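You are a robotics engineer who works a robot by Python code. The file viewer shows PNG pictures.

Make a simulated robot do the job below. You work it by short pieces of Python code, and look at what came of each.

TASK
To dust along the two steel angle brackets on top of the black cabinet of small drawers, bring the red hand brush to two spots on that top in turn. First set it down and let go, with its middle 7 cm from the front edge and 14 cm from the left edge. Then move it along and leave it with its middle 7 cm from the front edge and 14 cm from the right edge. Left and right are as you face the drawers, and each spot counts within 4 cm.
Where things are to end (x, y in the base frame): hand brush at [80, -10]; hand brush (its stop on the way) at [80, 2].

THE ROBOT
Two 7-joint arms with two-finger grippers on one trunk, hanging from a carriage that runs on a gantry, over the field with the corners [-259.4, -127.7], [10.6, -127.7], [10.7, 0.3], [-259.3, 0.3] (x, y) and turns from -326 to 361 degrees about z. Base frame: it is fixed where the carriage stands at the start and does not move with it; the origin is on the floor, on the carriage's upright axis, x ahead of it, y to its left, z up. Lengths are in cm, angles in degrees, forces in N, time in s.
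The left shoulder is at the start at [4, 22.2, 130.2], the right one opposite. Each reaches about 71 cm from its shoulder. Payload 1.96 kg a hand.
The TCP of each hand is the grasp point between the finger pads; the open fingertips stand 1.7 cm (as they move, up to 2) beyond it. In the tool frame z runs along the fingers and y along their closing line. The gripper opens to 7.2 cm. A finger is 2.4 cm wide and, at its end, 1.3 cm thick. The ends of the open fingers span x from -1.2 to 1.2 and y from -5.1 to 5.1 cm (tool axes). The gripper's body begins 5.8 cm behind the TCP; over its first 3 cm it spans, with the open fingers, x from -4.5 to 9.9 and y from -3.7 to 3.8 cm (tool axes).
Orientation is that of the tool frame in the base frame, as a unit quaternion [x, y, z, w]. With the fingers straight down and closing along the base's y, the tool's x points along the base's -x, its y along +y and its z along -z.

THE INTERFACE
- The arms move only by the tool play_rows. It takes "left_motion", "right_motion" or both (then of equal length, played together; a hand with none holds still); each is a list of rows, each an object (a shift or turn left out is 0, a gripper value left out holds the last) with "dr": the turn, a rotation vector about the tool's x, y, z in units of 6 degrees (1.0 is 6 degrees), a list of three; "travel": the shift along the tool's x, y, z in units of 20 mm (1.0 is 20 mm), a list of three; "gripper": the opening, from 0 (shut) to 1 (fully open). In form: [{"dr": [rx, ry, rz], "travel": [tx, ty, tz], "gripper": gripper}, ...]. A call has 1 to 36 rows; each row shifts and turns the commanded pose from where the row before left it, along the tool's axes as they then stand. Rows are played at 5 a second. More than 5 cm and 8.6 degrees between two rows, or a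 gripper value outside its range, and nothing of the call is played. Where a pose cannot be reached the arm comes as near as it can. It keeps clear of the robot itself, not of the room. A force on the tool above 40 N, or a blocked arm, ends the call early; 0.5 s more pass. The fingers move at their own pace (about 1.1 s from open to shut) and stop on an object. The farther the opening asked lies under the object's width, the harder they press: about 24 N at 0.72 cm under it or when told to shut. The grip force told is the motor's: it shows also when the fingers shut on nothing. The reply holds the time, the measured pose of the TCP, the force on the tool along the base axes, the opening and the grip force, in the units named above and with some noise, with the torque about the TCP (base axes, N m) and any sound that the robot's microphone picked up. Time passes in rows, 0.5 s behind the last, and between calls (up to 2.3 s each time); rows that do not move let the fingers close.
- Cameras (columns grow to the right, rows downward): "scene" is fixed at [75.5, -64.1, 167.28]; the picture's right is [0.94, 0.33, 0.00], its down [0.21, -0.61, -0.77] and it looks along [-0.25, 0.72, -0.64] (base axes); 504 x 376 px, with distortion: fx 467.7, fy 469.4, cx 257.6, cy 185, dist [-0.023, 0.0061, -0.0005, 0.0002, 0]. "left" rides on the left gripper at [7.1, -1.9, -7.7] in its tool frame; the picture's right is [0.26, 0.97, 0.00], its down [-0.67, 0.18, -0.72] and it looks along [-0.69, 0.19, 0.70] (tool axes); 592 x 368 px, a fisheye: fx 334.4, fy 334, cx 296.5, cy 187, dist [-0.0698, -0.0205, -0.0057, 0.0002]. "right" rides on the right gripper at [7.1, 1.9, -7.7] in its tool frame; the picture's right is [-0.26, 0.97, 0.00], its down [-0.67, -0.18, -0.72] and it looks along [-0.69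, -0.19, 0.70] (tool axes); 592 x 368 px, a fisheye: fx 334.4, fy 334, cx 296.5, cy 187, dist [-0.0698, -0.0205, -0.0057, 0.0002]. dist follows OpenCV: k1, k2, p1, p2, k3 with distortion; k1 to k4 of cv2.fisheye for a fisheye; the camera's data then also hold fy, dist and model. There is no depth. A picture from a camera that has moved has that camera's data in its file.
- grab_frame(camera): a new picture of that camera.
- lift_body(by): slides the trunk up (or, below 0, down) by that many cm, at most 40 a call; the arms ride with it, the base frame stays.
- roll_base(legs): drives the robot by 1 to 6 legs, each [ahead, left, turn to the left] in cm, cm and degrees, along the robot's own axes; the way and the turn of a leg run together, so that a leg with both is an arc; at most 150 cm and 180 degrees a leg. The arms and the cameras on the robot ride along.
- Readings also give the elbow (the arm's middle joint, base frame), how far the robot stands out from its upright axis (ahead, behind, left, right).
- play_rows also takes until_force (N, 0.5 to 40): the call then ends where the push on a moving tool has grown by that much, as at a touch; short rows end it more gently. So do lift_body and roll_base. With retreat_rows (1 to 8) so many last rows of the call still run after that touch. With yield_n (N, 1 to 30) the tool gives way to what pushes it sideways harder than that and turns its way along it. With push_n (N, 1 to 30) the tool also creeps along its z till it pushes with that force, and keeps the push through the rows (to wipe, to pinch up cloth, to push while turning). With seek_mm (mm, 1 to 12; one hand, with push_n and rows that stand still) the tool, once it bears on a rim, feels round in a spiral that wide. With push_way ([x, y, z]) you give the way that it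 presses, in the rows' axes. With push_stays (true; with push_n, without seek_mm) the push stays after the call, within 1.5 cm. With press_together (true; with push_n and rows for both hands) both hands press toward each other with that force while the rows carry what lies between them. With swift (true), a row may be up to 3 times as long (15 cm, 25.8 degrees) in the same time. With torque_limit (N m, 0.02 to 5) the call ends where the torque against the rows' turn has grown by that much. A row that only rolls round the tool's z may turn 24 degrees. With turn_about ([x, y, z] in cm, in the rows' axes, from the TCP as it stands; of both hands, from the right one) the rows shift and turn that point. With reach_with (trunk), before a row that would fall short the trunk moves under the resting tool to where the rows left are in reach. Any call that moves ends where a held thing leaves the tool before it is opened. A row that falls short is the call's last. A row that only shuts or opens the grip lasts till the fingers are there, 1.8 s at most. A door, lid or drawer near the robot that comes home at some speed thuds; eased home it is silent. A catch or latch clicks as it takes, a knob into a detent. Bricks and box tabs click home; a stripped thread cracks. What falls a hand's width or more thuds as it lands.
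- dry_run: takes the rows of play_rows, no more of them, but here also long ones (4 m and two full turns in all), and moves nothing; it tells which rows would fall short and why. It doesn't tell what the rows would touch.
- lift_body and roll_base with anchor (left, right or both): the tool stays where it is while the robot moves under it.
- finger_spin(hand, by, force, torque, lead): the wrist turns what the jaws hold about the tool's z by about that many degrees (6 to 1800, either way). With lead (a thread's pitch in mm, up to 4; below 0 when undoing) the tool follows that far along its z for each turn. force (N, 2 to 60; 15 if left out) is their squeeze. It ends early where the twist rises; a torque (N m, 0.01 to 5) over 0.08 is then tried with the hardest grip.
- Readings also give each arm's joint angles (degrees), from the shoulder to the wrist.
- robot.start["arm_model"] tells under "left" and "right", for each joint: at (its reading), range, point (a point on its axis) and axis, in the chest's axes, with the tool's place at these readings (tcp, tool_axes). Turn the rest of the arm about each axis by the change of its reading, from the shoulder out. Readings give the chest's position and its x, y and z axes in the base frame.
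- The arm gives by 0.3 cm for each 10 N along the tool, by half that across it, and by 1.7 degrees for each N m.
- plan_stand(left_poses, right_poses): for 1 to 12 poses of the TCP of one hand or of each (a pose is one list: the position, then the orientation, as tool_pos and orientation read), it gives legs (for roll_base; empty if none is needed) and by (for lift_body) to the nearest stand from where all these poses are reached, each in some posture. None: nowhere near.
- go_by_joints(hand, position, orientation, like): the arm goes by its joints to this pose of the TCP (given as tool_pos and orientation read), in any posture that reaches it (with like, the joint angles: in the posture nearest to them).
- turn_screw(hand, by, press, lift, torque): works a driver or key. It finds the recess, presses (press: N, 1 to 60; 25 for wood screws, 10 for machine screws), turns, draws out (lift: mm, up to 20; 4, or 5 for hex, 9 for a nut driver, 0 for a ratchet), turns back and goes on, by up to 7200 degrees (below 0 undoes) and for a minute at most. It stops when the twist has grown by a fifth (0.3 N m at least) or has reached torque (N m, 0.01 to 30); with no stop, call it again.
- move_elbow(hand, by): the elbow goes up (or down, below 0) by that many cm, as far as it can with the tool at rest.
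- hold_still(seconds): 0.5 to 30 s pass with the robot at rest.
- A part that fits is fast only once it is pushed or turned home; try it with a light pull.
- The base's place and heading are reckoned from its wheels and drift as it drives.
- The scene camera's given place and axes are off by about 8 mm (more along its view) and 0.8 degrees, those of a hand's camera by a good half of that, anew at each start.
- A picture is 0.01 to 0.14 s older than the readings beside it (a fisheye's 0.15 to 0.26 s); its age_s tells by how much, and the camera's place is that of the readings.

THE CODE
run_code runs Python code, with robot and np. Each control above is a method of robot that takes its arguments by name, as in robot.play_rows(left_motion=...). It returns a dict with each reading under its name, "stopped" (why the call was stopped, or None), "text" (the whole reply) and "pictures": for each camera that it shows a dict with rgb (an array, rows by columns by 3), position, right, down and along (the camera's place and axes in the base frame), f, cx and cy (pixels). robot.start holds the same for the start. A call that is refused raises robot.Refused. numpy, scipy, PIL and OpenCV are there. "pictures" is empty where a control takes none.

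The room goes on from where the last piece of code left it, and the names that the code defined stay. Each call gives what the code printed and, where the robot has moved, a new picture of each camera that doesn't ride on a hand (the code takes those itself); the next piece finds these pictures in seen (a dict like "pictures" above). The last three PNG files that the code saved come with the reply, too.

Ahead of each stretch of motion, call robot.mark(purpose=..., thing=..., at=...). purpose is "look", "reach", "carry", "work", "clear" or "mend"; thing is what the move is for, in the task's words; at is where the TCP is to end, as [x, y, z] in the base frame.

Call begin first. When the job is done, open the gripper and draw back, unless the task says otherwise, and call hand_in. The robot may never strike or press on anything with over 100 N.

Request:
begin()

```text
The code runs in /workdir/runs/start0.
t: 0.0
left_tool_pos: [37.95, 17.09, 128.75]
left_orientation: [0.0, 1.0, 0.0, -0.001]
left_force: [-1.1, -0.5, 0.6]
left_torque: [-0.02, 0.01, 0.01]
left_width: 7.19
left_grip_force: 0.0
left_joint angles: [165.6, 4.8, 18.9, 101.7, 21.5, -64.5, -2.3]
left_elbow: [12.92, 23.54, 154.83]
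right_tool_pos: [28.02, -13.57, 136.76]
right_orientation: [0.0, 1.0, 0.001, 0.0]
right_force: [-0.8, 0.2, 0.9]
right_torque: [-0.03, -0.04, -0.02]
right_width: 7.21
right_grip_force: 0.0
right_joint angles: [169.6, 17.7, 56.3, 102.9, 78.4, -71.2, -21.5]
right_elbow: [9.91, -28.4, 154.96]
trunk travel left (down, up): [-62.5, 21.5]
robot x, y, heading: [0.2, 0.07, 0.2]
stands out: [42.4, 9.4, 29.0, 34.5]
chest position: [0.05, -0.05, 130.17]
chest axes: [[1.0, 0.0, 0.0], [0.0, 1.0, 0.0], [0.0, 0.0, 1.0]]
at 0 s; pictures: scene
```

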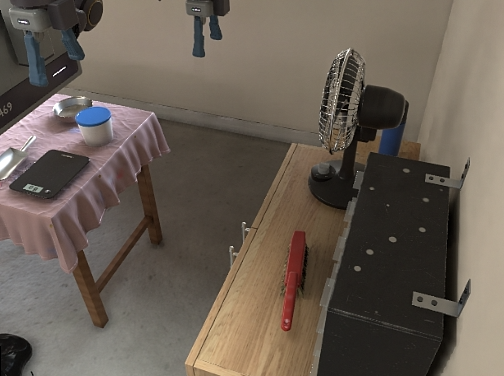

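```python
from PIL import Image
import cv2, json
print(robot.start.keys())
print(robot.start['arm_model'])
P={}
for c in ['scene','left','right']:
    r=robot.grab_frame(camera=c)
    p=r['pictures'][c]; P[c]=p
    print(c,{k:v for k,v in p.items() if k!='rgb'})
    s=3 if c=='scene' else 2
    im=Image.fromarray(np.array(p['rgb']).astype(np.uint8)); im.resize((im.width*s,im.height*s),Image.LANCZOS).save(f'{c}0.png')
```

```text
dict_keys(['stopped', 'text', 't', 'left_tool_pos', 'left_orientation', 'left_force', 'left_torque', 'left_width', 'left_grip_force', 'left_joint angles', 'left_elbow', 'right_tool_pos', 'right_orientation', 'right_force', 'right_torque', 'right_width', 'right_grip_force', 'right_joint angles', 'right_elbow', 'trunk travel left (down, up)', 'robot x, y, heading', 'stands out', 'chest position', 'chest axes', 'pictures', 'arm_model'])
{'left': {'at': [165.59, 4.82, 18.89, 101.66, 21.52, -64.54, -2.29], 'range': [[-66.0, 170.0], [-23.0, 147.0], [-147.0, 147.0], [2.0, 144.0], [-84.0, 84.0], [-115.0, 115.0], [-172.0, 172.0]], 'point': [[4.0, 15.79, 0.0], [4.0, 22.27, 0.0], [5.94, 22.93, 7.55], [13.03, 23.56, 24.57], [31.64, 16.82, 18.92], [37.9, 17.07, 15.94], [37.9, 17.07, 10.44]], 'axis': [[0.0, -1.0, 0.0], [-0.9685, 0.0, 0.2489], [-0.248, -0.0841, -0.9651], [0.2938, 0.9428, -0.1576], [0.4295, 0.0171, 0.9029], [0.0399, -0.9992, 0.0], [0.0, 0.0, 1.0]], 'slides': [False, False, False, False, False, False, False], 'tcp': [37.9, 17.07, -1.36], 'tool_axes': [[-1.0, 0.0001, 0.0], [0.0001, 1.0, 0.0], [0.0, 0.0, -1.0]]}, 'right': {'at': [169.6, 17.74, 56.35, 102.94, 78.41, -71.21, -21.54], 'range': [[-66.0, 170.0], [-23.0, 147.0], [-147.0, 147.0], [2.0, 144.0], [-84.0, 84.0], [-115.0, 115.0], [-172.0, 172.0]], 'point': [[4.0, -15.79, 0.0], [4.0, -22.27, 0.0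], [5.34, -24.65, 7.33], [10.12, -28.01, 24.83], [21.92, -11.18, 26.15], [28.03, -13.6, 23.91], [28.02, -13.59, 18.41]], 'axis': [[0.0, -1.0, 0.0], [0.9836, 0.0, -0.1806], [0.172, -0.3046, 0.9368], [-0.7882, 0.5278, 0.3164], [-0.2999, 0.1194, -0.9465], [-0.368, -0.9298, -0.0007], [-0.0004, 0.0009, -1.0]], 'slides': [False, False, False, False, False, False, False], 'tcp': [28.02, -13.58, 6.61], 'tool_axes': [[-1.0, 0.0009, 0.0005], [0.0009, 1.0, 0.0009], [-0.0004, 0.0009, -1.0]]}}
scene {'position': array([ 75.5 , -64.1 , 167.28]), 'right': array([0.9445, 0.3284, 0.    ]), 'down': array([ 0.2113, -0.6077, -0.7655]), 'along': array([-0.2514,  0.723 , -0.6434]), 'f': 467.7, 'cx': 257.6, 'cy': 185.0, 'fy': 469.4, 'dist': array([-0.023 ,  0.0061, -0.0005,  0.0002,  0.    ]), 'model': 'radial', 'age_s': 0.105}
left {'position': array([ 30.73,  15.1 , 136.51]), 'right': array([-0.2608,  0.9654, -0.001 ]), 'down': array([0.6741, 0.1828, 0.7156]), 'along': array([ 0.691 ,  0.186 , -0.6985]), 'f': 334.4, 'cx': 296.5, 'cy': 187.0, 'fy': 334.0, 'dist': array([-0.0698, -0.0205, -0.0057,  0.0002]), 'model': 'fisheye', 'age_s': 0.158}
right {'position': array([ 21.06, -11.62, 144.49]), 'right': array([0.263 , 0.9647, 0.001 ]), 'down': array([ 0.6754, -0.1849,  0.7139]), 'along': array([ 0.689 , -0.1871, -0.7002]), 'f': 334.4, 'cx': 296.5, 'cy': 187.0, 'fy': 334.0, 'dist': array([-0.0698, -0.0205, -0.0057,  0.0002]), 'model': 'fisheye', 'age_s': 0.197}
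at 0 s; pictures: scene0.png, left0.png, right0.png
```

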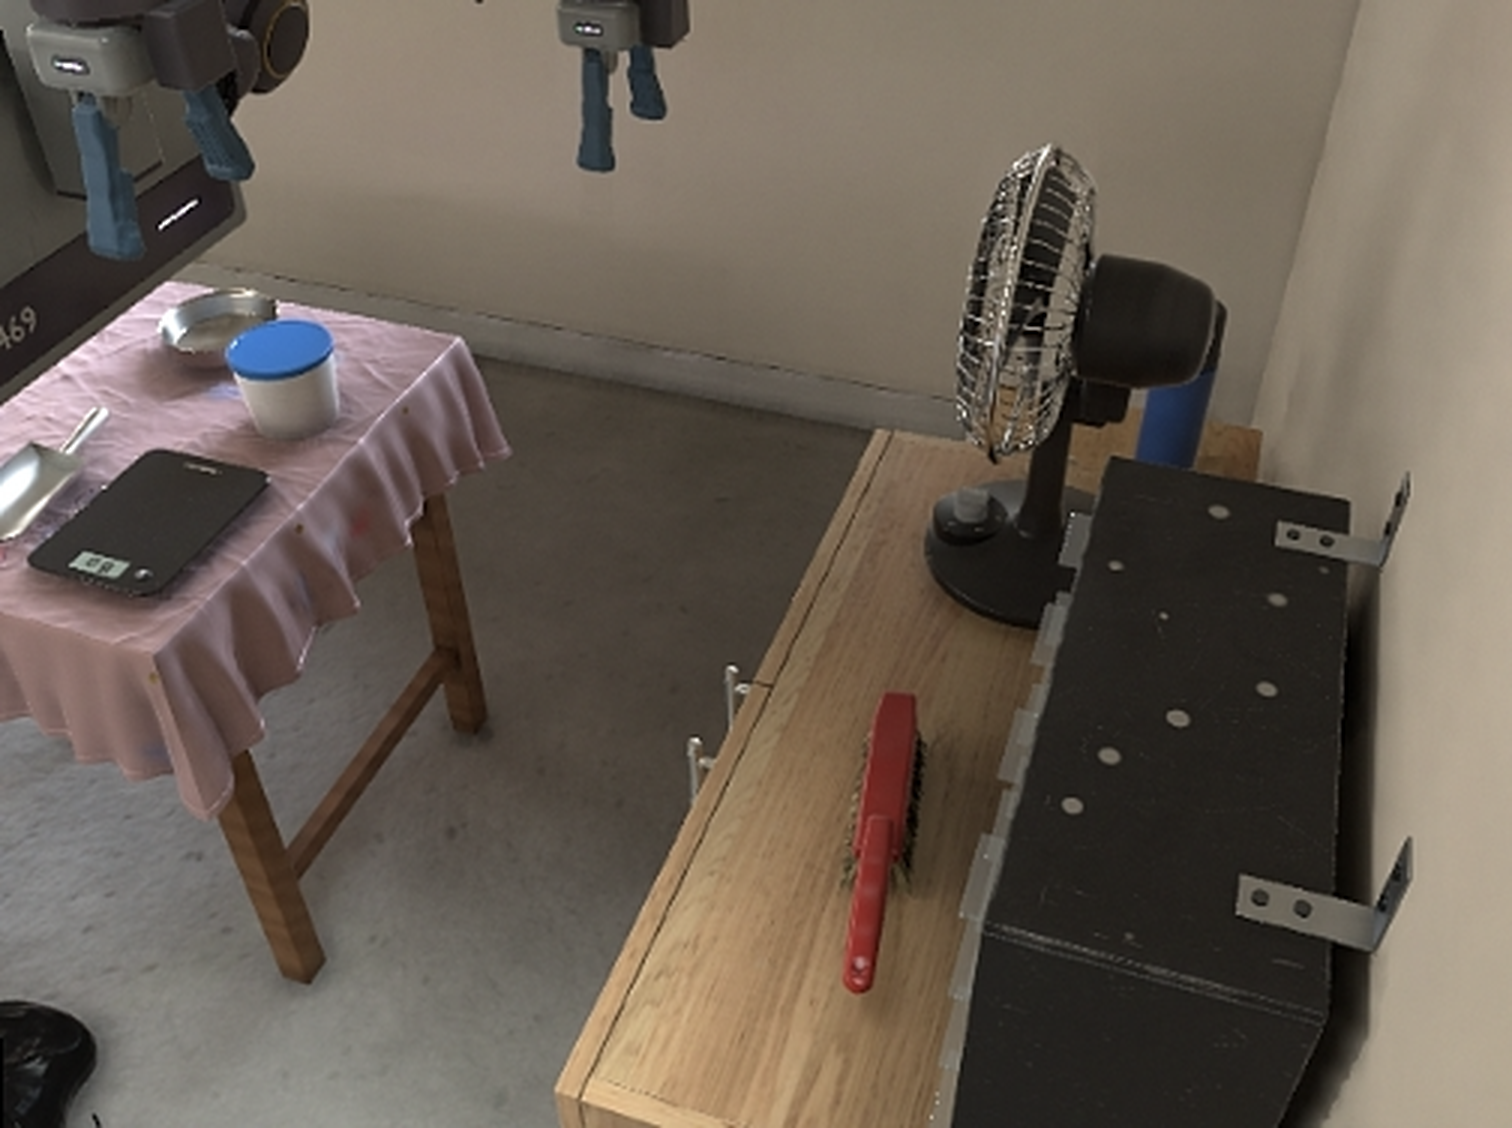

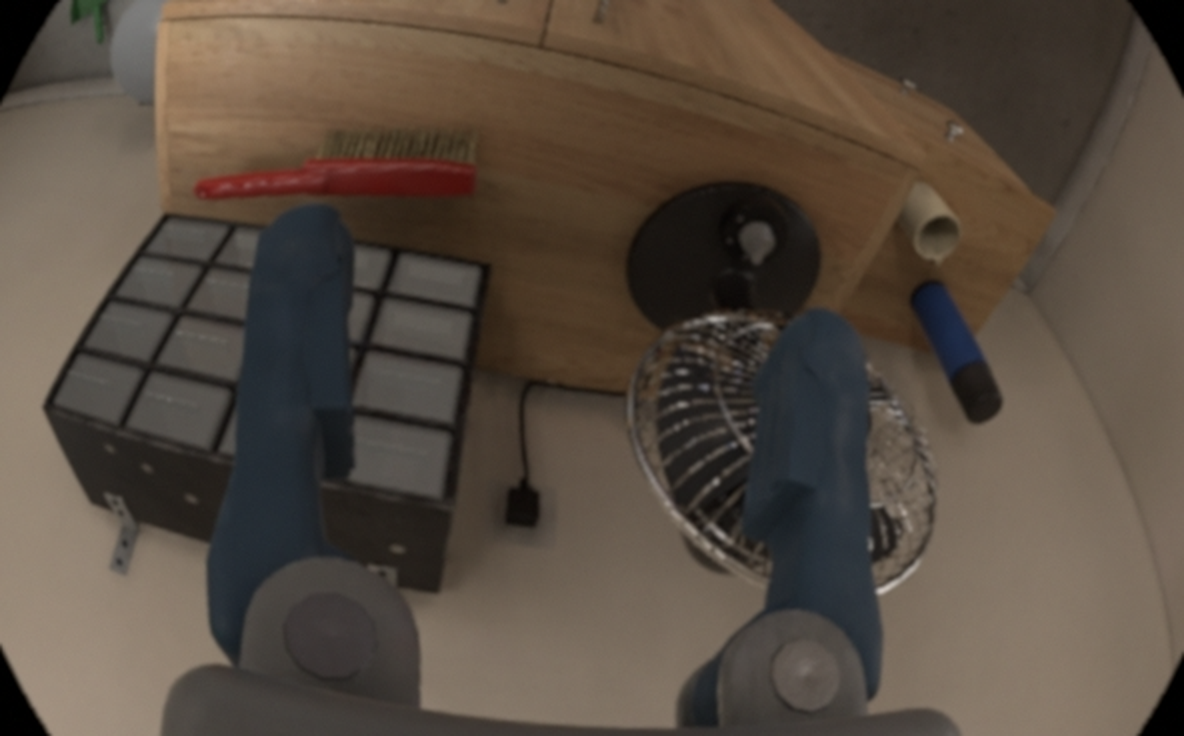

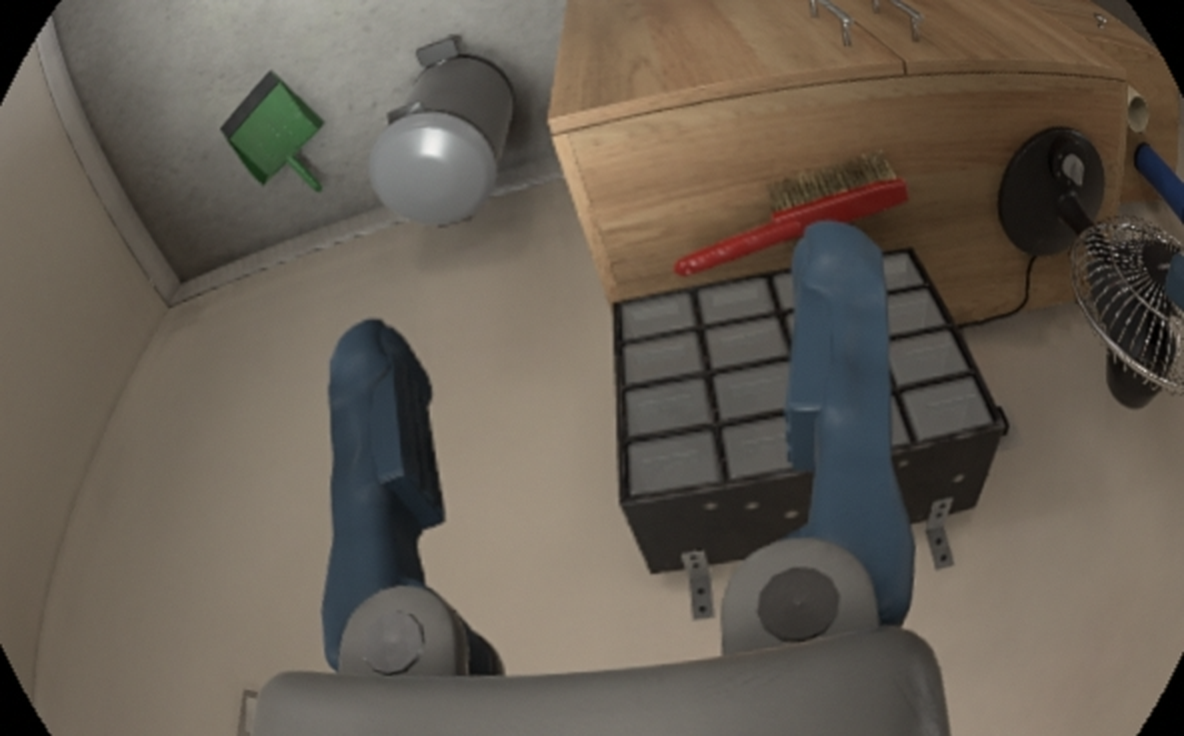

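```python
from PIL import ImageDraw
from scipy.spatial.transform import Rotation as R
def Kof(p): return np.array([[p['f'],0,p['cx']],[0,p['fy'],p['cy']],[0,0,1.]])
def ray(p,uv):
    pt=np.array(uv,float).reshape(1,1,2)
    if p['model']=='fisheye': n=cv2.fisheye.undistortPoints(pt,Kof(p),np.array(p['dist'],float)).ravel()
    else: n=cv2.undistortPoints(pt,Kof(p),np.array(p['dist'],float)).ravel()
    d=n[0]*p['right']+n[1]*p['down']+p['along']
    return np.array(p['position'],float),d/np.linalg.norm(d)
def proj(p,X):
    X=np.atleast_2d(np.array(X,float))-p['position']
    c=np.stack([X@p['right'],X@p['down'],X@p['along']],1)
    if p['model']=='fisheye': uv,_=cv2.fisheye.projectPoints(c.reshape(-1,1,3),np.zeros(3),np.zeros(3),Kof(p),np.array(p['dist'],float))
    else: uv,_=cv2.projectPoints(c,np.zeros(3),np.zeros(3),Kof(p),np.array(p['dist'],float))
    return uv.reshape(-1,2)
def tri(obs):
    A=np.zeros((3,3));b=np.zeros(3)
    for p,uv in obs:
        o,d=ray(p,uv);M=np.eye(3)-np.outer(d,d);A+=M;b+=M@o
    X=np.linalg.solve(A,b)
    return X,[np.round(proj(p,X)[0]-uv,1) for p,uv in obs]
def onz(p,uv,z):
    o,d=ray(p,uv);return o+d*(z-o[2])/d[2]
def crop(p,box,s,name,pts=None,step=10,gamma=1.0):
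    a=np.array(p['rgb']).astype(float)/255
    a=(a**gamma*255).astype(np.uint8)
    im=Image.fromarray(a).crop(box)
    im=im.resize((im.width*s,im.height*s),Image.BICUBIC);d=ImageDraw.Draw(im)
    for u in range((box[0]//step+1)*step,box[2],step):
        x=(u-box[0]+.5)*s; d.line([(x,0),(x,8)],fill='yellow'); d.text((x+2,8),str(u),fill='yellow')
        for v in range((box[1]//step+1)*step,box[3],step):
            y=(v-box[1]+.5)*s; d.point([(x,y),(x+1,y),(x,y+1),(x-1,y),(x,y-1)],fill='cyan')
    for v in range((box[1]//step+1)*step,box[3],step):
        y=(v-box[1]+.5)*s; d.line([(0,y),(8,y)],fill='yellow'); d.text((10,y-4),str(v),fill='yellow')
    if pts is not None:
        for u,v in proj(p,pts):
            x=(u-box[0]+.5)*s;y=(v-box[1]+.5)*s; d.ellipse([x-3,y-3,x+3,y+3],outline='lime')
    im.save(name)
crop(P['scene'],(260,140,490,350),6,'c1.png',gamma=.7)
crop(P['left'],(10,50,260,310),5,'c2.png',gamma=.7)
crop(P['right'],(270,50,520,320),5,'c3.png',gamma=.7)
```

```text
at 0 s; pictures: c1.png, c2.png, c3.png
```

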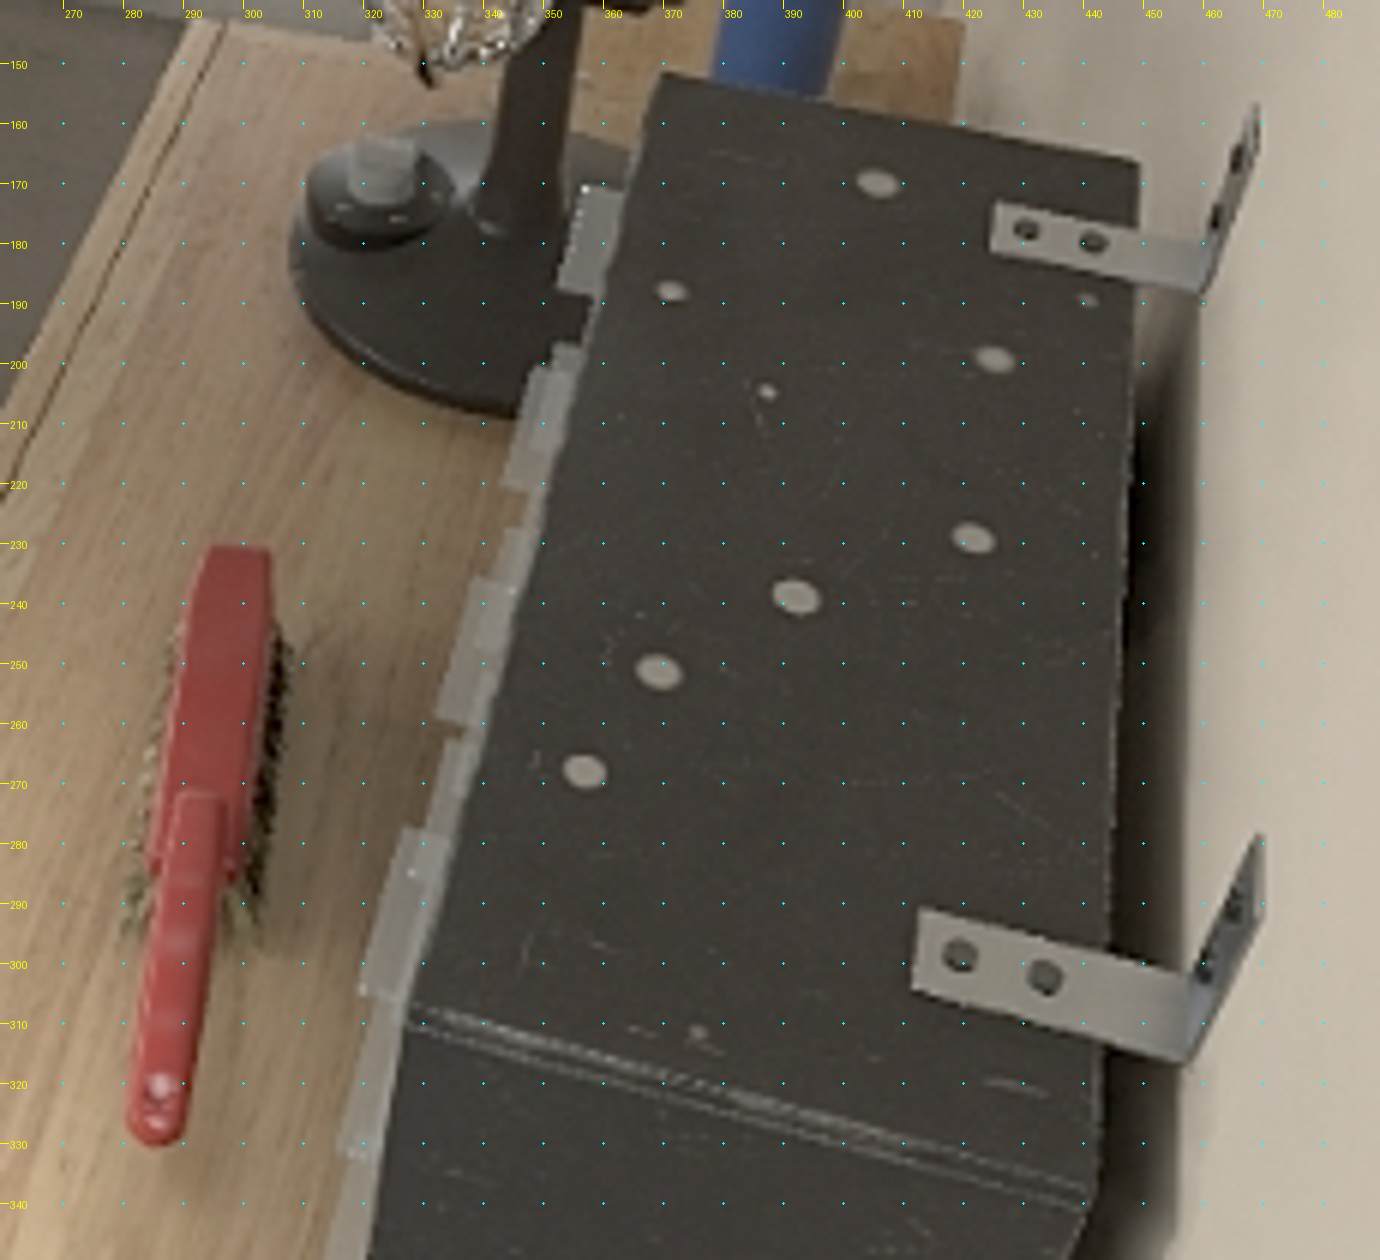

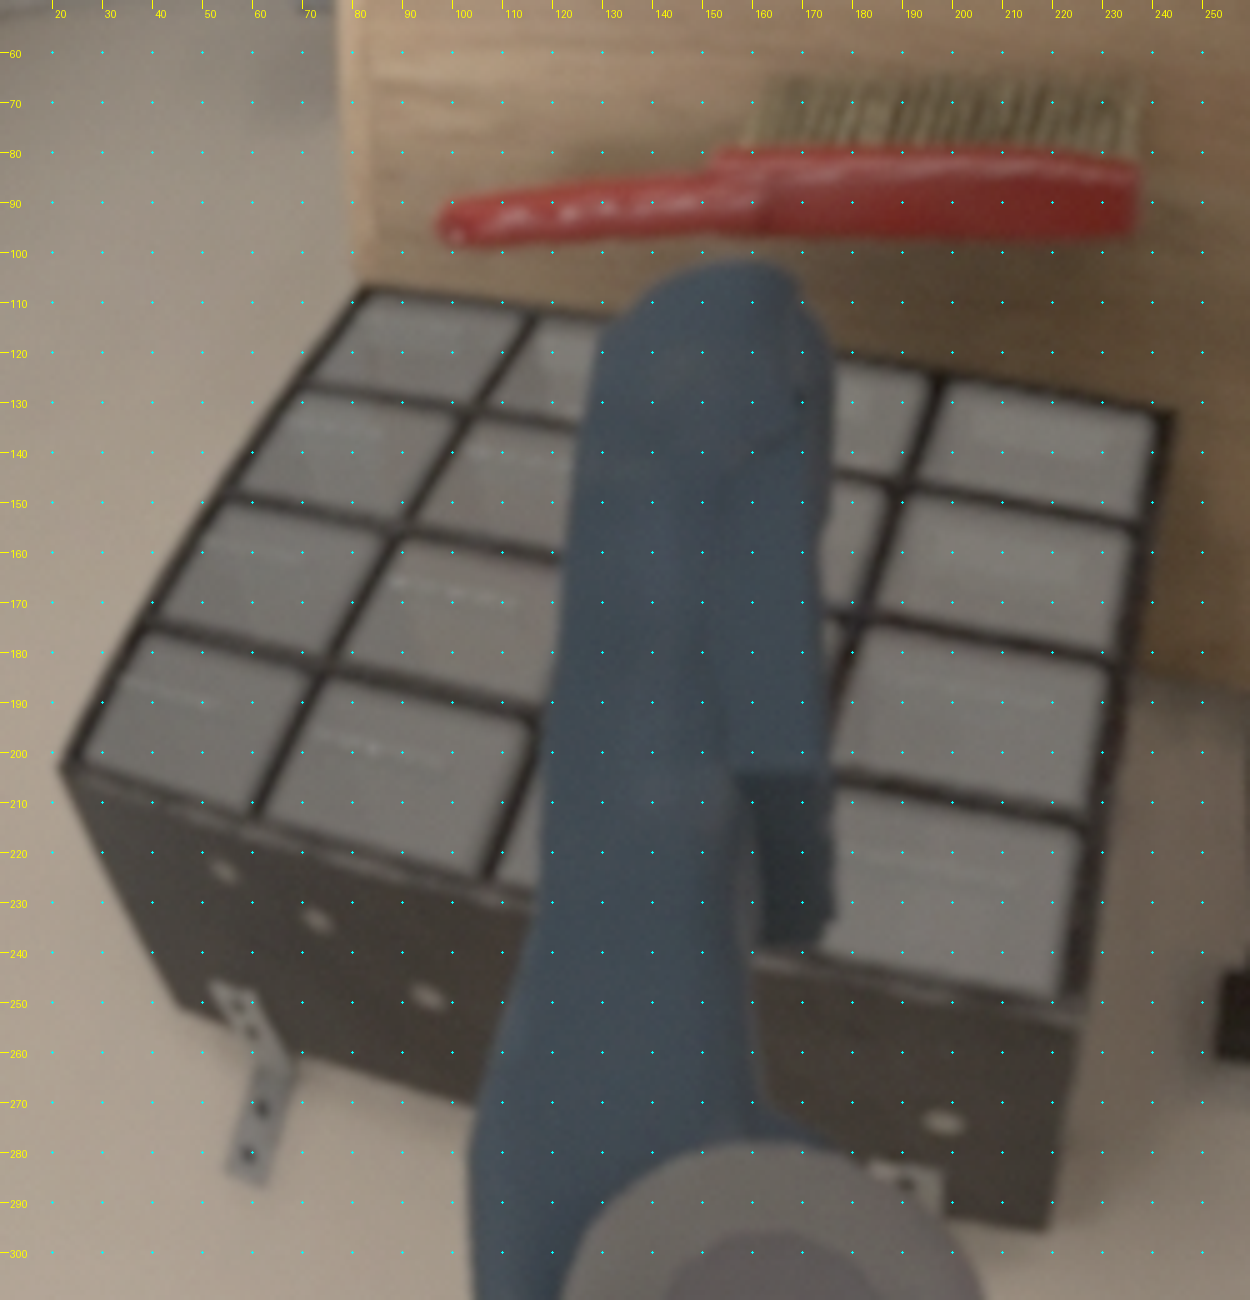

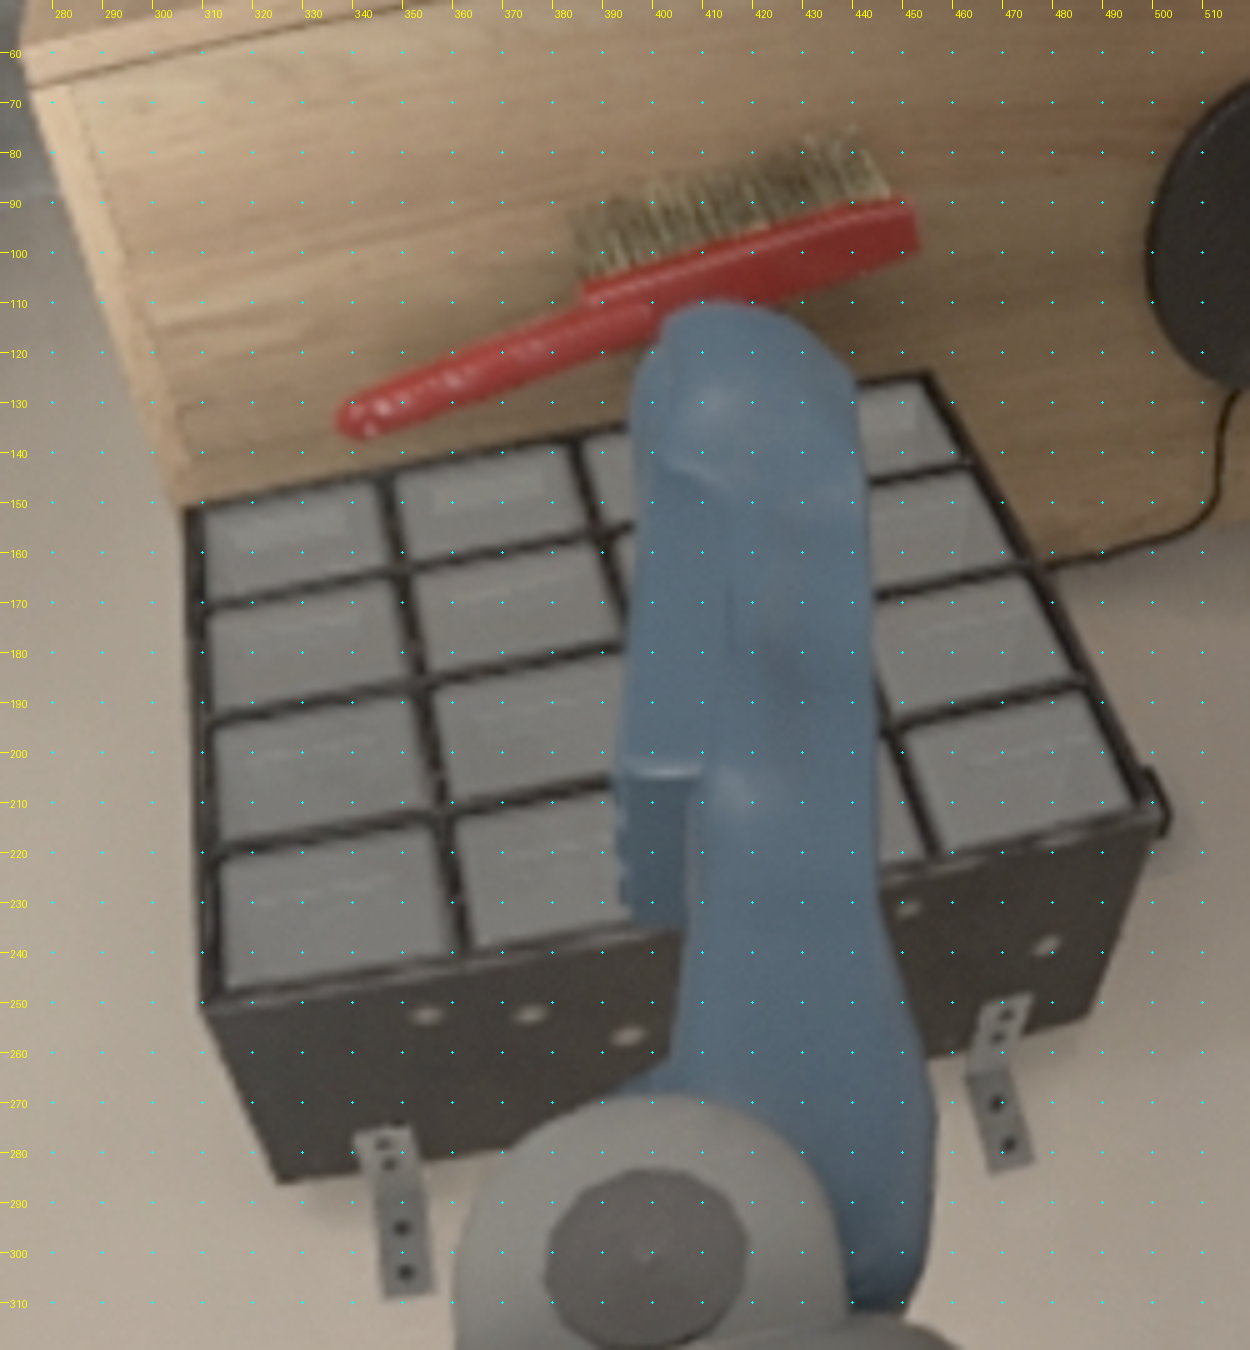

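```python
S,L,Rr=P['scene'],P['left'],P['right']
M={
'top_FR':{'scene':(327.5,306.5),'left':(21.5,203),'right':(309.5,251.5)},
'top_FL':{'scene':(369.7,151.3),'left':(226,254.5),'right':(501.5,212.5)},
'top_BL':{'scene':(449.5,166.5),'left':(219,295.5),'right':(487.5,252.5)},
'top_BR':{'scene':(442.5,338),'left':(45,251),'right':(325,286.3)},
'dot1':{'scene':(357,268),'left':(54.3,223.7),'right':(355,252.5)},
'dot2':{'scene':(369.3,251.3),'left':(73,233.5),'right':(375.7,252.3)},
'dot3':{'scene':(392.2,238.8),'left':(95,249),'right':(395.3,256.6)},
'dot4':{'scene':(405.8,170),'left':(198,274),'right':(478.7,238.5)},
'dot5':{'scene':(371.3,188),'right':(451,231.2)},
'h1':{'scene':(419.4,298.7),'left':(57,251),'right':(346.2,278.2)},
'h2':{'scene':(433.6,302.3),'left':(60,255.7),'right':(347.5,282.2)},
'h3':{'scene':(430.6,177.7),'left':(190.8,286.3),'right':(470.8,252.3)},
'h4':{'scene':(441.8,179.8),'right':(469,256.8)},
'h5':{'scene':(465,290),'left':(59,280.3),'right':(350.7,304)},
'bot_FR':{'left':(82,106.5),'right':(306,151)},
'bot_FL':{'left':(244.7,131.7),'right':(455.7,123.5)},
'handle_end':{'scene':(285.3,328.5),'left':(97.3,94.5),'right':(336.8,134.3)},
'head_front':{'scene':(294.3,230.5),'left':(237.5,86),'right':(452,92.5)},
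'head_back':{'scene':(304.3,231),'left':(236.5,97),'right':(453.5,100)},
'side_corner':{'scene':(185.5,362.5),'right':(274,60)},
}
for k,m in M.items():
    X,e=tri([(P[c],np.array(uv)) for c,uv in m.items()]);print(k,np.round(X,1),e)
from scipy.optimize import least_squares
def adj(p,v):
    q=dict(p);Rm=R.from_rotvec(np.radians(v[:3])).as_matrix()
    for k in['right','down','along']:q[k]=Rm@p[k]
    q['position']=p['position']+v[3:6];return q
names=list(M);X0=np.array([tri([(P[c],np.array(uv)) for c,uv in M[k].items()])[0] for k in names])
cams=['scene','left','right']
def res(v):
    Q={c:adj(P[c],v[6*i:6*i+6]) for i,c in enumerate(cams)};X=v[18:].reshape(-1,3);r=[]
    for k,x in zip(names,X):
        for c,uv in M[k].items(): r+=list((proj(Q[c],x)[0]-uv)/(0.4 if k[0] in 'd' or k[:2] in['h1','h2','h3','h4','h5'] else 1.0))
    r+=list(v[:3]/.5)+list(v[3:6]/.6)+list(v[6:9]/.3)+list(v[9:12]/.3)+list(v[12:15]/.3)+list(v[15:18]/.3)
    z=X[:9,2]; r+=list((z-z.mean())/.1)
    return np.array(r)
sol=least_squares(res,np.r_[np.zeros(18),X0.ravel()])
print(np.round(sol.x[:18].reshape(3,6),2),sol.cost)
Q={c:adj(P[c],sol.x[6*i:6*i+6]) for i,c in enumerate(cams)}
XX=dict(zip(names,sol.x[18:].reshape(-1,3)))
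for k in XX:print(k,np.round(XX[k],1))
```

```text
top_FR [ 71.7 -23.  110.9] [array([-0.6, -0.3]), array([ 0.9, -2.2]), array([-0.2,  2.6])]
top_FL [ 71.6  15.7 111.2] [array([-1. ,  2.3]), array([-0.1, -0.8]), array([1.9, 2.2])]
top_BL [ 87.   15.8 110.9] [array([-1.9,  3.1]), array([ 0.9, -0.1]), array([1.2, 2.5])]
top_BR [ 87.4 -23.1 110.9] [array([-2.6,  1. ]), array([ 1.5, -1.8]), array([-0.1,  3.5])]
dot1 [ 74.4 -14.8 111.1] [array([-1.2,  0.2]), array([ 1.3, -2. ]), array([-0.2,  2.9])]
dot2 [ 75.7 -10.9 111.2] [array([-1.3,  0.7]), array([ 1.2, -1.9]), array([0.2, 2.9])]
dot3 [ 78.8  -7.  111.1] [array([-1.5,  1.1]), array([ 1.1, -1.8]), array([0.5, 3. ])]
dot4 [ 79.1  11.7 111.2] [array([-1.4,  2.5]), array([ 0.3, -1. ]), array([1.7, 2.5])]
dot5 [ 73.6   4.6 111. ] [array([-1.2,  2.2]), array([1.7, 1.5])]
h1 [ 83.9 -17.9 111.4] [array([-1.7,  0.5]), array([ 1.3, -2.2]), array([-0.1,  3.3])]
h2 [ 85.9 -17.8 111.4] [array([-1.9,  0.8]), array([ 1.3, -1.8]), array([-0.1,  3.1])]
h3 [ 83.7  10.6 111.5] [array([-1.5,  2.4]), array([ 0.5, -1.1]), array([1.4, 2.6])]
h4 [ 85.8  10.7 111.2] [array([-1.6,  3.2]), array([1.9, 1.9])]
h5 [ 89.  -17.9 115.5] [array([-2.3,  1.1]), array([ 1.4, -1.9]), array([-0.1,  3.4])]
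bot_FR [ 70.6 -22.7  83.3] [array([ 0.5, -1.9]), array([0.3, 1.8])]
bot_FL [71.2 15.3 82.6] [array([ 0.4, -1.1]), array([0.1, 1. ])]
handle_end [ 63.6 -14.4  88.6] [array([-1.3,  0.3]), array([ 1.3, -0.9]), array([-0.,  2.])]
head_front [58.2 12.2 87.8] [array([0.3, 0.4]), array([-1. , -0.6]), array([1.1, 0. ])]
head_back [60.4 12.5 87.9] [array([-0.5,  0.9]), array([-0.1, -0.4]), array([1.1, 0.8])]
side_corner [ 46.3 -23.3  81.2] [array([ 0.6, -0.3]), array([-0.6, -0.2])]
[[-0.46 -0.02 -0.4   0.21  0.57 -0.47]
 [ 0.48  0.09  0.05  0.35  0.02 -0.34]
 [-0.01 -0.35  0.07 -0.4  -0.16  0.46]] 14.062170266197546
top_FR [ 72.4 -23.1 110.6]
top_FL [ 72.5  16.  110.6]
top_BL [ 87.9  16.  110.6]
top_BR [ 88.  -23.2 110.6]
dot1 [ 75.2 -14.9 110.7]
dot2 [ 76.4 -10.9 110.7]
dot3 [ 79.6  -7.1 110.7]
dot4 [ 80.   12.  110.7]
dot5 [ 74.5   4.5 110.7]
h1 [ 84.6 -18.  111. ]
h2 [ 86.6 -17.9 111. ]
h3 [ 84.6  10.7 111. ]
h4 [ 86.6  10.7 111. ]
h5 [ 89.7 -18.  115.2]
bot_FR [ 72.3 -23.2  81.4]
bot_FL [72.  15.8 81.8]
handle_end [ 64.3 -14.4  87.8]
head_front [59.1 12.7 86.6]
head_back [61.2 13.  86.7]
side_corner [ 46.9 -23.5  80.8]
at 0 s; pictures: none, as the robot has not moved
```

```python
def qdown(yaw): return (R.from_euler('z',yaw,degrees=True)*R.from_quat([0,1,0,0])).as_quat()
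for hand,off in(('right',0),('left',-180)):
    poses=[list(p)+list(qdown(y+off)) for p,y in[((61.6,3,86.3),98.7),((61.6,3,120),95),((80,5,120),90),((80,5,115.5),90),((80,-6,115.5),90),((80,-6,123),90)]]
    r=robot.plan_stand(**{hand+'_poses':poses});print(hand,r['text'] if r else r)
for k,m in {'fan knob':{'scene':(323.5,165),'left':(378.5,121),'right':(537,84)},'fan top':{'scene':(350,48),'left':(425,300)}}.items():
    print(k,tri([(Q[c],np.array(uv)) for c,uv in m.items()]))
for uv in[(294.3,230.5),(304.3,231),(290.3,243),(304.5,245),(284.3,283),(299.5,284),(293,271.5)]:print(uv,onz(Q['scene'],uv,86.7).round(1))
for uv in[(163,65),(238,65)]:print(onz(Q['left'],uv,81.3).round(1))
for uv in[(383,91),(441,75)]:print(onz(Q['right'],uv,81.3).round(1))
for uv in[(280,295),(303,296)]:print(onz(Q['scene'],uv,81.3).round(1))
crop(P['scene'],(0,0,250,180),5,'c1.png',gamma=.7)
```

```text
right legs: [[10.65, 0.0, 0.0], [0.0, 0.0, 90.0]]
by: 0.0
left legs: [[10.65, -7.5, 0.0], [0.0, 0.0, -60.0]]
by: 0.0
fan knob (array([59.75238479, 39.04350701, 86.3856618 ]), [array([-0.8,  1. ]), array([0.5, 0.7]), array([0.5, 0.6])])
fan top (array([ 62.73810793,  40.90365183, 120.30386093]), [array([-0.2,  0.7]), array([0.6, 1.1])])
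(294.3, 230.5) [58.9 12.4 86.7]
(304.3, 231) [61.2 13.  86.7]
(290.3, 243) [59.1  8.2 86.7]
(304.5, 245) [62.3  8.7 86.7]
(284.3, 283) [61.  -3.1 86.7]
(299.5, 284) [64.1 -2.4 86.7]
(293, 271.5) [61.9  0.4 86.7]
[60.  -2.6 81.3]
[57.6 11.9 81.3]
[59.6 -2.3 81.3]
[57.7 12.  81.3]
[60.  -2.5 81.3]
[64.9 -1.2 81.3]
at 0 s; pictures: scene, c1.png
```

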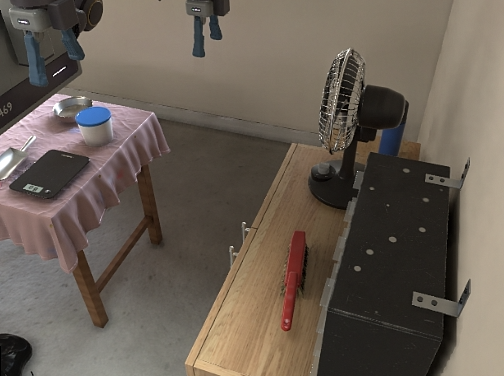

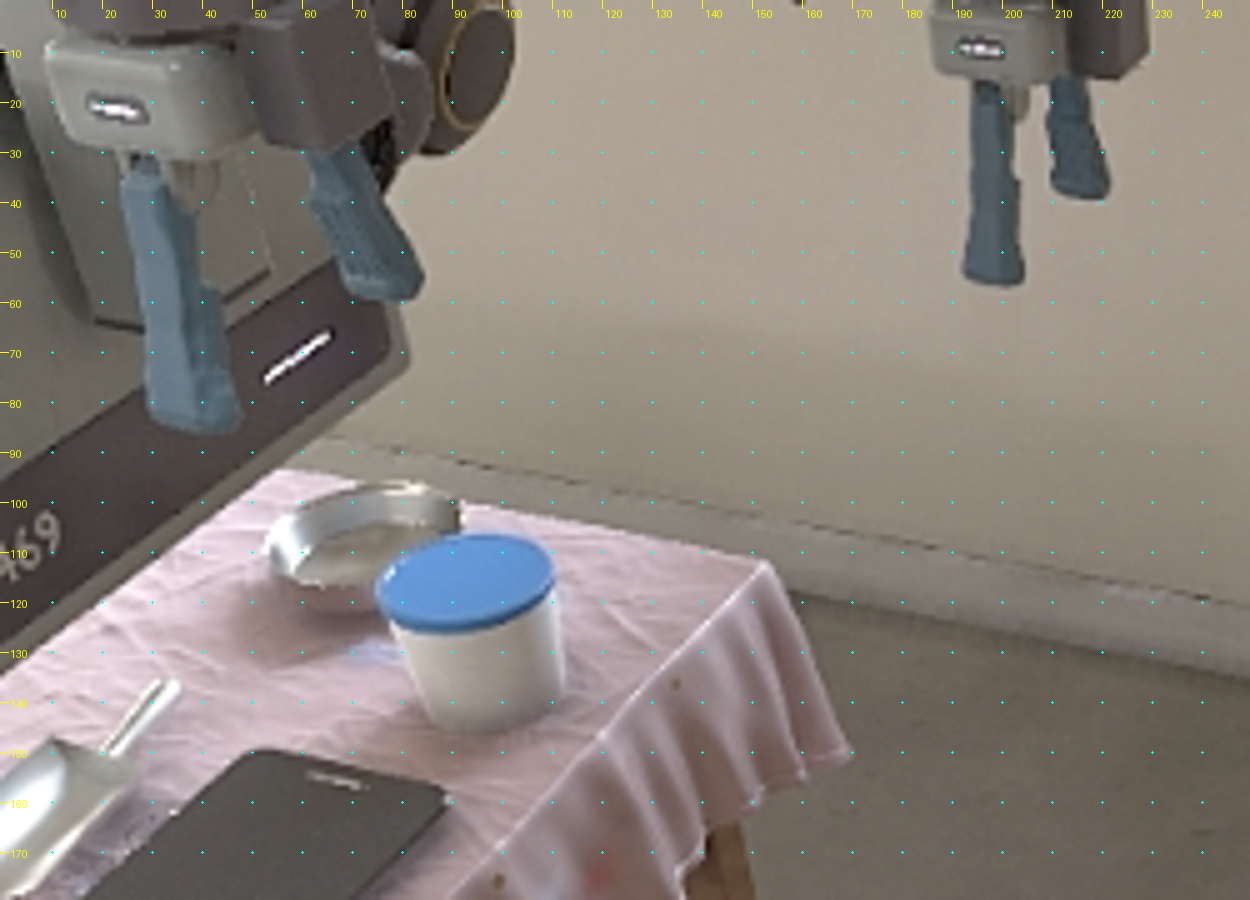

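```python
AM=robot.start['arm_model']
def fk(hand,q,base):
    m=AM[hand];T=np.eye(4);pts=[]
    for i in range(7):
        p=np.array(m['point'][i]);a=np.array(m['axis'][i]);a=a/np.linalg.norm(a)
        pts.append(T[:3,:3]@p+T[:3,3])
        Rm=R.from_rotvec(a*np.radians(q[i]-m['at'][i])).as_matrix();A=np.eye(4);A[:3,:3]=Rm;A[:3,3]=p-Rm@p;T=T@A
    B=R.from_euler('z',base[2],degrees=True).as_matrix();o=np.array([base[0],base[1],base[3]])
    tcp=B@(T[:3,:3]@np.array(m['tcp'])+T[:3,3])+o
    Rt=B@T[:3,:3]@np.array(m['tool_axes']).T
    return tcp,Rt,np.array(pts)@B.T+o
def ik(hand,q0,base,p,quat):
    rg=np.array(AM[hand]['range']);Rd=R.from_quat(quat)
    def f(q):
        t,Rt,_=fk(hand,q,base)
        return np.r_[t-p,(R.from_matrix(Rt)*Rd.inv()).as_rotvec()*30,(q-q0)*0.004,((q-rg.mean(1))/(rg[:,1]-rg[:,0])*2)**3*.05]
    s=least_squares(f,np.clip(q0,rg[:,0]+.01,rg[:,1]-.01),bounds=(rg[:,0],rg[:,1]));return s.x,np.linalg.norm(s.fun[:6])
for hand,base,off in[('right',(10.5,0,70,130.2),0),('right',(10.5,0,85,130.2),0),('left',(10.5,-7.5,-65,130.2),-180)]:
    q=np.array(AM[hand]['at']);t,Rt,_=fk(hand,q,base);y0=base[2];print(hand,base,t.round(1))
    for p,y in[((60,3,100),98.7),((61.6,3,86.3),98.7),((61.6,3,120),95),((80,5,120),90),((80,5,115.5),90),((80,-6,115.5),90),((80,-6,123),90),((68,-6,128),90)]:
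        p=np.array(p);y=y+off;em=0
        for s in np.linspace(0,1,6)[1:]:
            q,e=ik(hand,q,base,t+(p-t)*s,qdown(y0+(y-y0)*s));em=max(em,e)
        t,y0=p,y;print('  ',p,q.round(0),round(em,2),fk(hand,q,base)[2][3].round(0))
```

```text
right (10.5, 0, 70, 130.2) [ 32.8  21.7 136.8]
   [ 60   3 100] [170.  60. -41. 121.  32.  -4. -95.] 3.13 [ 56.  -8. 141.]
   [61.6  3.  86.3] [ 163.  101.  -23.   92.   50.   11. -120.] 0.0 [ 57. -12. 124.]
   [ 61.6   3.  120. ] [170.   9. -58. 123.  -5. -44. -80.] 0.0 [ 41.  -1. 155.]
   [ 80   5 120] [148.  41. -50.  62.  -7. -68. -74.] 0.0 [ 54.   0. 145.]
   [ 80.    5.  115.5] [144.  43. -48.  64.  -8. -62. -74.] 0.0 [ 55.   1. 143.]
   [ 80.   -6.  115.5] [156.  48. -67.  68. -13. -60. -83.] 0.0 [ 55.  -4. 144.]
   [ 80  -6 123] [162.  43. -70.  63. -14. -71. -82.] 0.0 [ 53.  -5. 146.]
   [ 68  -6 128] [169.  13. -81. 100. -20. -64. -83.] 0.0 [ 43.  -2. 154.]
right (10.5, 0, 85, 130.2) [ 26.5  26.7 136.8]
   [ 60   3 100] [164.  50. -77. 124.  -6.  -4. -95.] 7.03 [ 55.   5. 144.]
   [61.6  3.  86.3] [154.  81. -60.  99.   4.   1. -99.] 0.0 [ 59.   2. 131.]
   [ 61.6   3.  120. ] [167.  11. -91. 125. -19. -43. -88.] 0.0 [ 41.   7. 155.]
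   [ 80   5 120] [168.  47. -83.  66. -17. -66. -74.] 0.0 [ 54.   4. 146.]
   [ 80.    5.  115.5] [164.  51. -82.  68. -19. -59. -73.] 0.0 [ 55.   5. 144.]
   [ 80.   -6.  115.5] [ 170.   64. -122.   49.  -69.  -49.  -48.] 0.46 [ 57.   0. 140.]
   [ 80  -6 123] [ 170.   55. -124.   52.  -76.  -53.  -44.] 2.3 [ 56.   1. 143.]
   [ 68  -6 128] [ 156.   35. -132.   87.  -83.  -49.  -60.] 1.09 [ 50.   7. 149.]
left (10.5, -7.5, -65, 130.2) [ 42.  -34.6 128.8]
   [ 60   3 100] [165.  50. -67. 122.   3.  -6. -92.] 2.5 [ 54.   3. 144.]
   [61.6  3.  86.3] [ 151.   84.  -45.   96.   16.   -0. -102.] 0.0 [ 57.   7. 130.]
   [ 61.6   3.  120. ] [170.  11. -78. 123. -11. -44. -91.] 0.0 [ 41.  -3. 155.]
   [ 80   5 120] [159.  47. -69.  61. -13. -68. -88.] 0.0 [ 54.   1. 145.]
   [ 80.    5.  115.5] [155.  50. -67.  64. -15. -61. -88.] 0.0 [ 55.   1. 143.]
   [ 80.   -6.  115.5] [144.  43. -50.  65. -12. -61. -77.] 0.0 [ 55.  -4. 143.]
   [ 80  -6 123] [151.  39. -53.  60. -12. -72. -76.] 0.0 [ 53.  -4. 146.]
   [ 68  -6 128] [167.  12. -63.  99. -15. -64. -75.] 0.0 [ 42.  -5. 154.]
at 0 s; pictures: none, as the robot has not moved
```

```python
th=np.radians(68);v=(th/2)/np.sin(th/2)*10.2*np.array([np.cos(th/2),-np.sin(th/2)])
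t,_,_=fk('right',np.array(AM['right']['at']),(10.3,0,68,130.2))
robot.mark(purpose='reach',thing='red hand brush',at=[float(x) for x in t])
r=robot.roll_base(legs=[[float(v[0]),float(v[1]),68]]);print(r['text']);last=r
p=robot.grab_frame(camera='right')['pictures']['right'];R1=p
Image.fromarray(np.array(p['rgb']).astype(np.uint8)).resize((1184,736),Image.LANCZOS).save('r1.png')
```

```text
t: 3.4
left_tool_pos: [8.49, 41.46, 128.81]
left_orientation: [-0.561, 0.828, -0.001, 0.0]
left_force: [-0.5, 0.3, -0.6]
left_torque: [0.01, 0.0, -0.03]
left_width: 7.19
left_grip_force: 0.1
left_joint angles: [165.6, 4.8, 18.9, 101.7, 21.5, -64.5, -2.3]
left_elbow: [-6.77, 20.72, 154.78]
right_tool_pos: [33.28, 21.03, 136.75]
right_orientation: [-0.56, 0.829, 0.0, 0.0]
right_force: [-0.3, -1.4, 0.6]
right_torque: [-0.01, 0.03, -0.03]
right_width: 7.21
right_grip_force: 0.1
right_joint angles: [169.6, 17.7, 56.3, 102.9, 78.4, -71.2, -21.6]
right_elbow: [40.0, -0.97, 154.98]
trunk travel left (down, up): [-62.5, 21.5]
robot x, y, heading: [10.08, -0.01, 68.2]
stands out: [42.4, 9.4, 29.0, 34.5]
chest position: [10.18, -0.02, 130.19]
chest axes: [[0.3719, 0.9283, -0.0001], [-0.9283, 0.3719, -0.0001], [-0.0001, 0.0001, 1.0]]
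at 3 s; pictures: scene, r1.png
```

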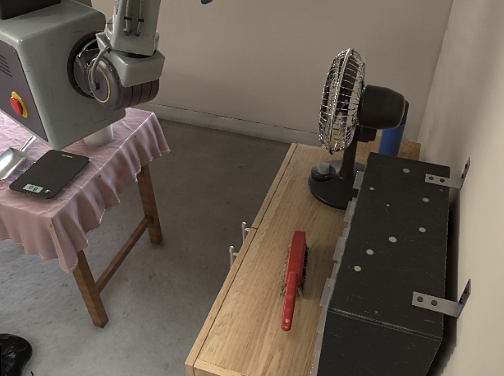

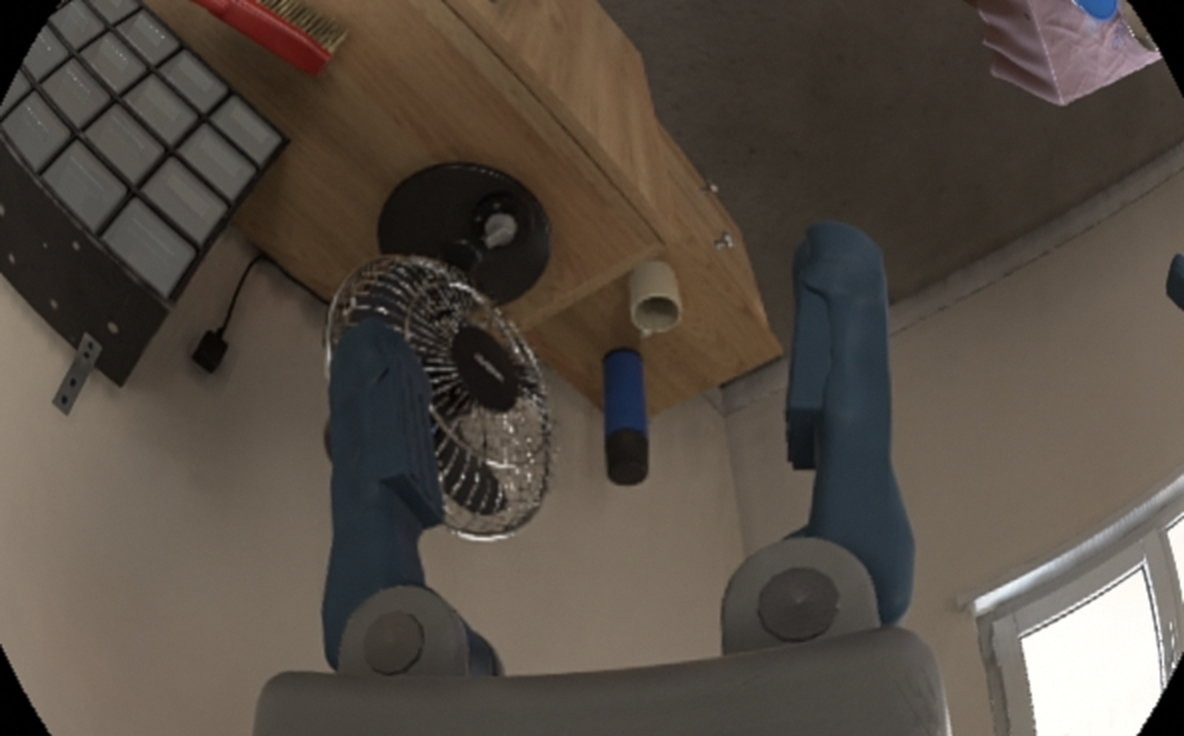

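```python
from scipy.spatial.transform import Slerp
from scipy.interpolate import BSpline
def path(ctrl,q0,q1,n,ease=True,rot=(0,1)):
    ctrl=np.array(ctrl,float);k=min(2,len(ctrl)-1);m=len(ctrl)
    kn=np.r_[np.zeros(k),np.linspace(0,1,m-k+1),np.ones(k)];sp=BSpline(kn,ctrl,k)
    u=np.linspace(0,1,600);pp=sp(u);s=np.r_[0,np.cumsum(np.linalg.norm(np.diff(pp,axis=0),axis=1))];s/=s[-1]
    w=np.ones(n)
    if ease and n>3:
        i=np.arange(n)+.5;a=min(3,n/2);w=np.minimum(1,np.minimum(i/a,(n-i)/a))
    f=np.cumsum(w)/w.sum();sl=Slerp([0,1],R.from_quat([q0,q1]))
    return [(sp(np.interp(x,s,u)),sl(np.clip((x-rot[0])/(rot[1]-rot[0]),0,1))) for x in f]
def rows(p0,q0,poses,grip=None):
    p=np.array(p0,float);Rc=R.from_quat(q0);out=[]
    for i,(pn,Rn) in enumerate(poses):
        d={'travel':[float(x) for x in Rc.inv().apply(pn-p)/2],'dr':[float(x) for x in np.degrees((Rc.inv()*Rn).as_rotvec())/6]}
        if grip is not None:d['gripper']=float(grip)
        out.append(d);p,Rc=pn,Rn
    return out
def plan(ctrl,q1,n,grip=None,**kw):
    p0=last['right_tool_pos'];q0=last['right_orientation']
    return rows(p0,q0,path([p0]+list(ctrl),q0,q1,n,**kw),grip)
rw=plan([(52,17,133),(61,5,118),(61.4,3,98)],qdown(99),18,rot=(0,.85))
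print(max(np.linalg.norm(x['travel'])*2 for x in rw))
d=robot.dry_run(right_motion=rw);print(d['text'])
full=[(np.array(p,float),R.from_quat(qdown(y))) for p,y in[((50,15,131),80),((59,7,118),92),((61.4,3,98),99),((61.4,3,86.3),99),((61.4,3,100),99),((62,3,118),95),((68,4,121),92),((80,5,120),90),((80,5,115.5),90),((80,5,122),90),((80,-6,118),90),((80,-6,115.5),90),((80,-6,124),90),((64,-3,130),85)]]
d=robot.dry_run(right_motion=rows(last['right_tool_pos'],last['right_orientation'],full));print(d['text'])
```

```text
3.8706660845475103
right hand would fall short: row 4, 5, 6, 7, 8, 9, 13, 14, 15, 16, 17 (row 4: joint 1, 5 at its end (1 is at the shoulder); short by 2.9 cm and 2.0 degrees; another posture of the arm reaches the last pose; with reach_with the robot looks for a place from which the rows are in reach)
right hand would fall short: row 1, 2, 3, 4, 5 (row 1: joint 1, 5 at its end (1 is at the shoulder); short by 11.7 cm and 7.0 degrees; another posture of the arm reaches the last pose; with reach_with the robot looks for a place from which the rows are in reach)
at 3 s; pictures: scene
```

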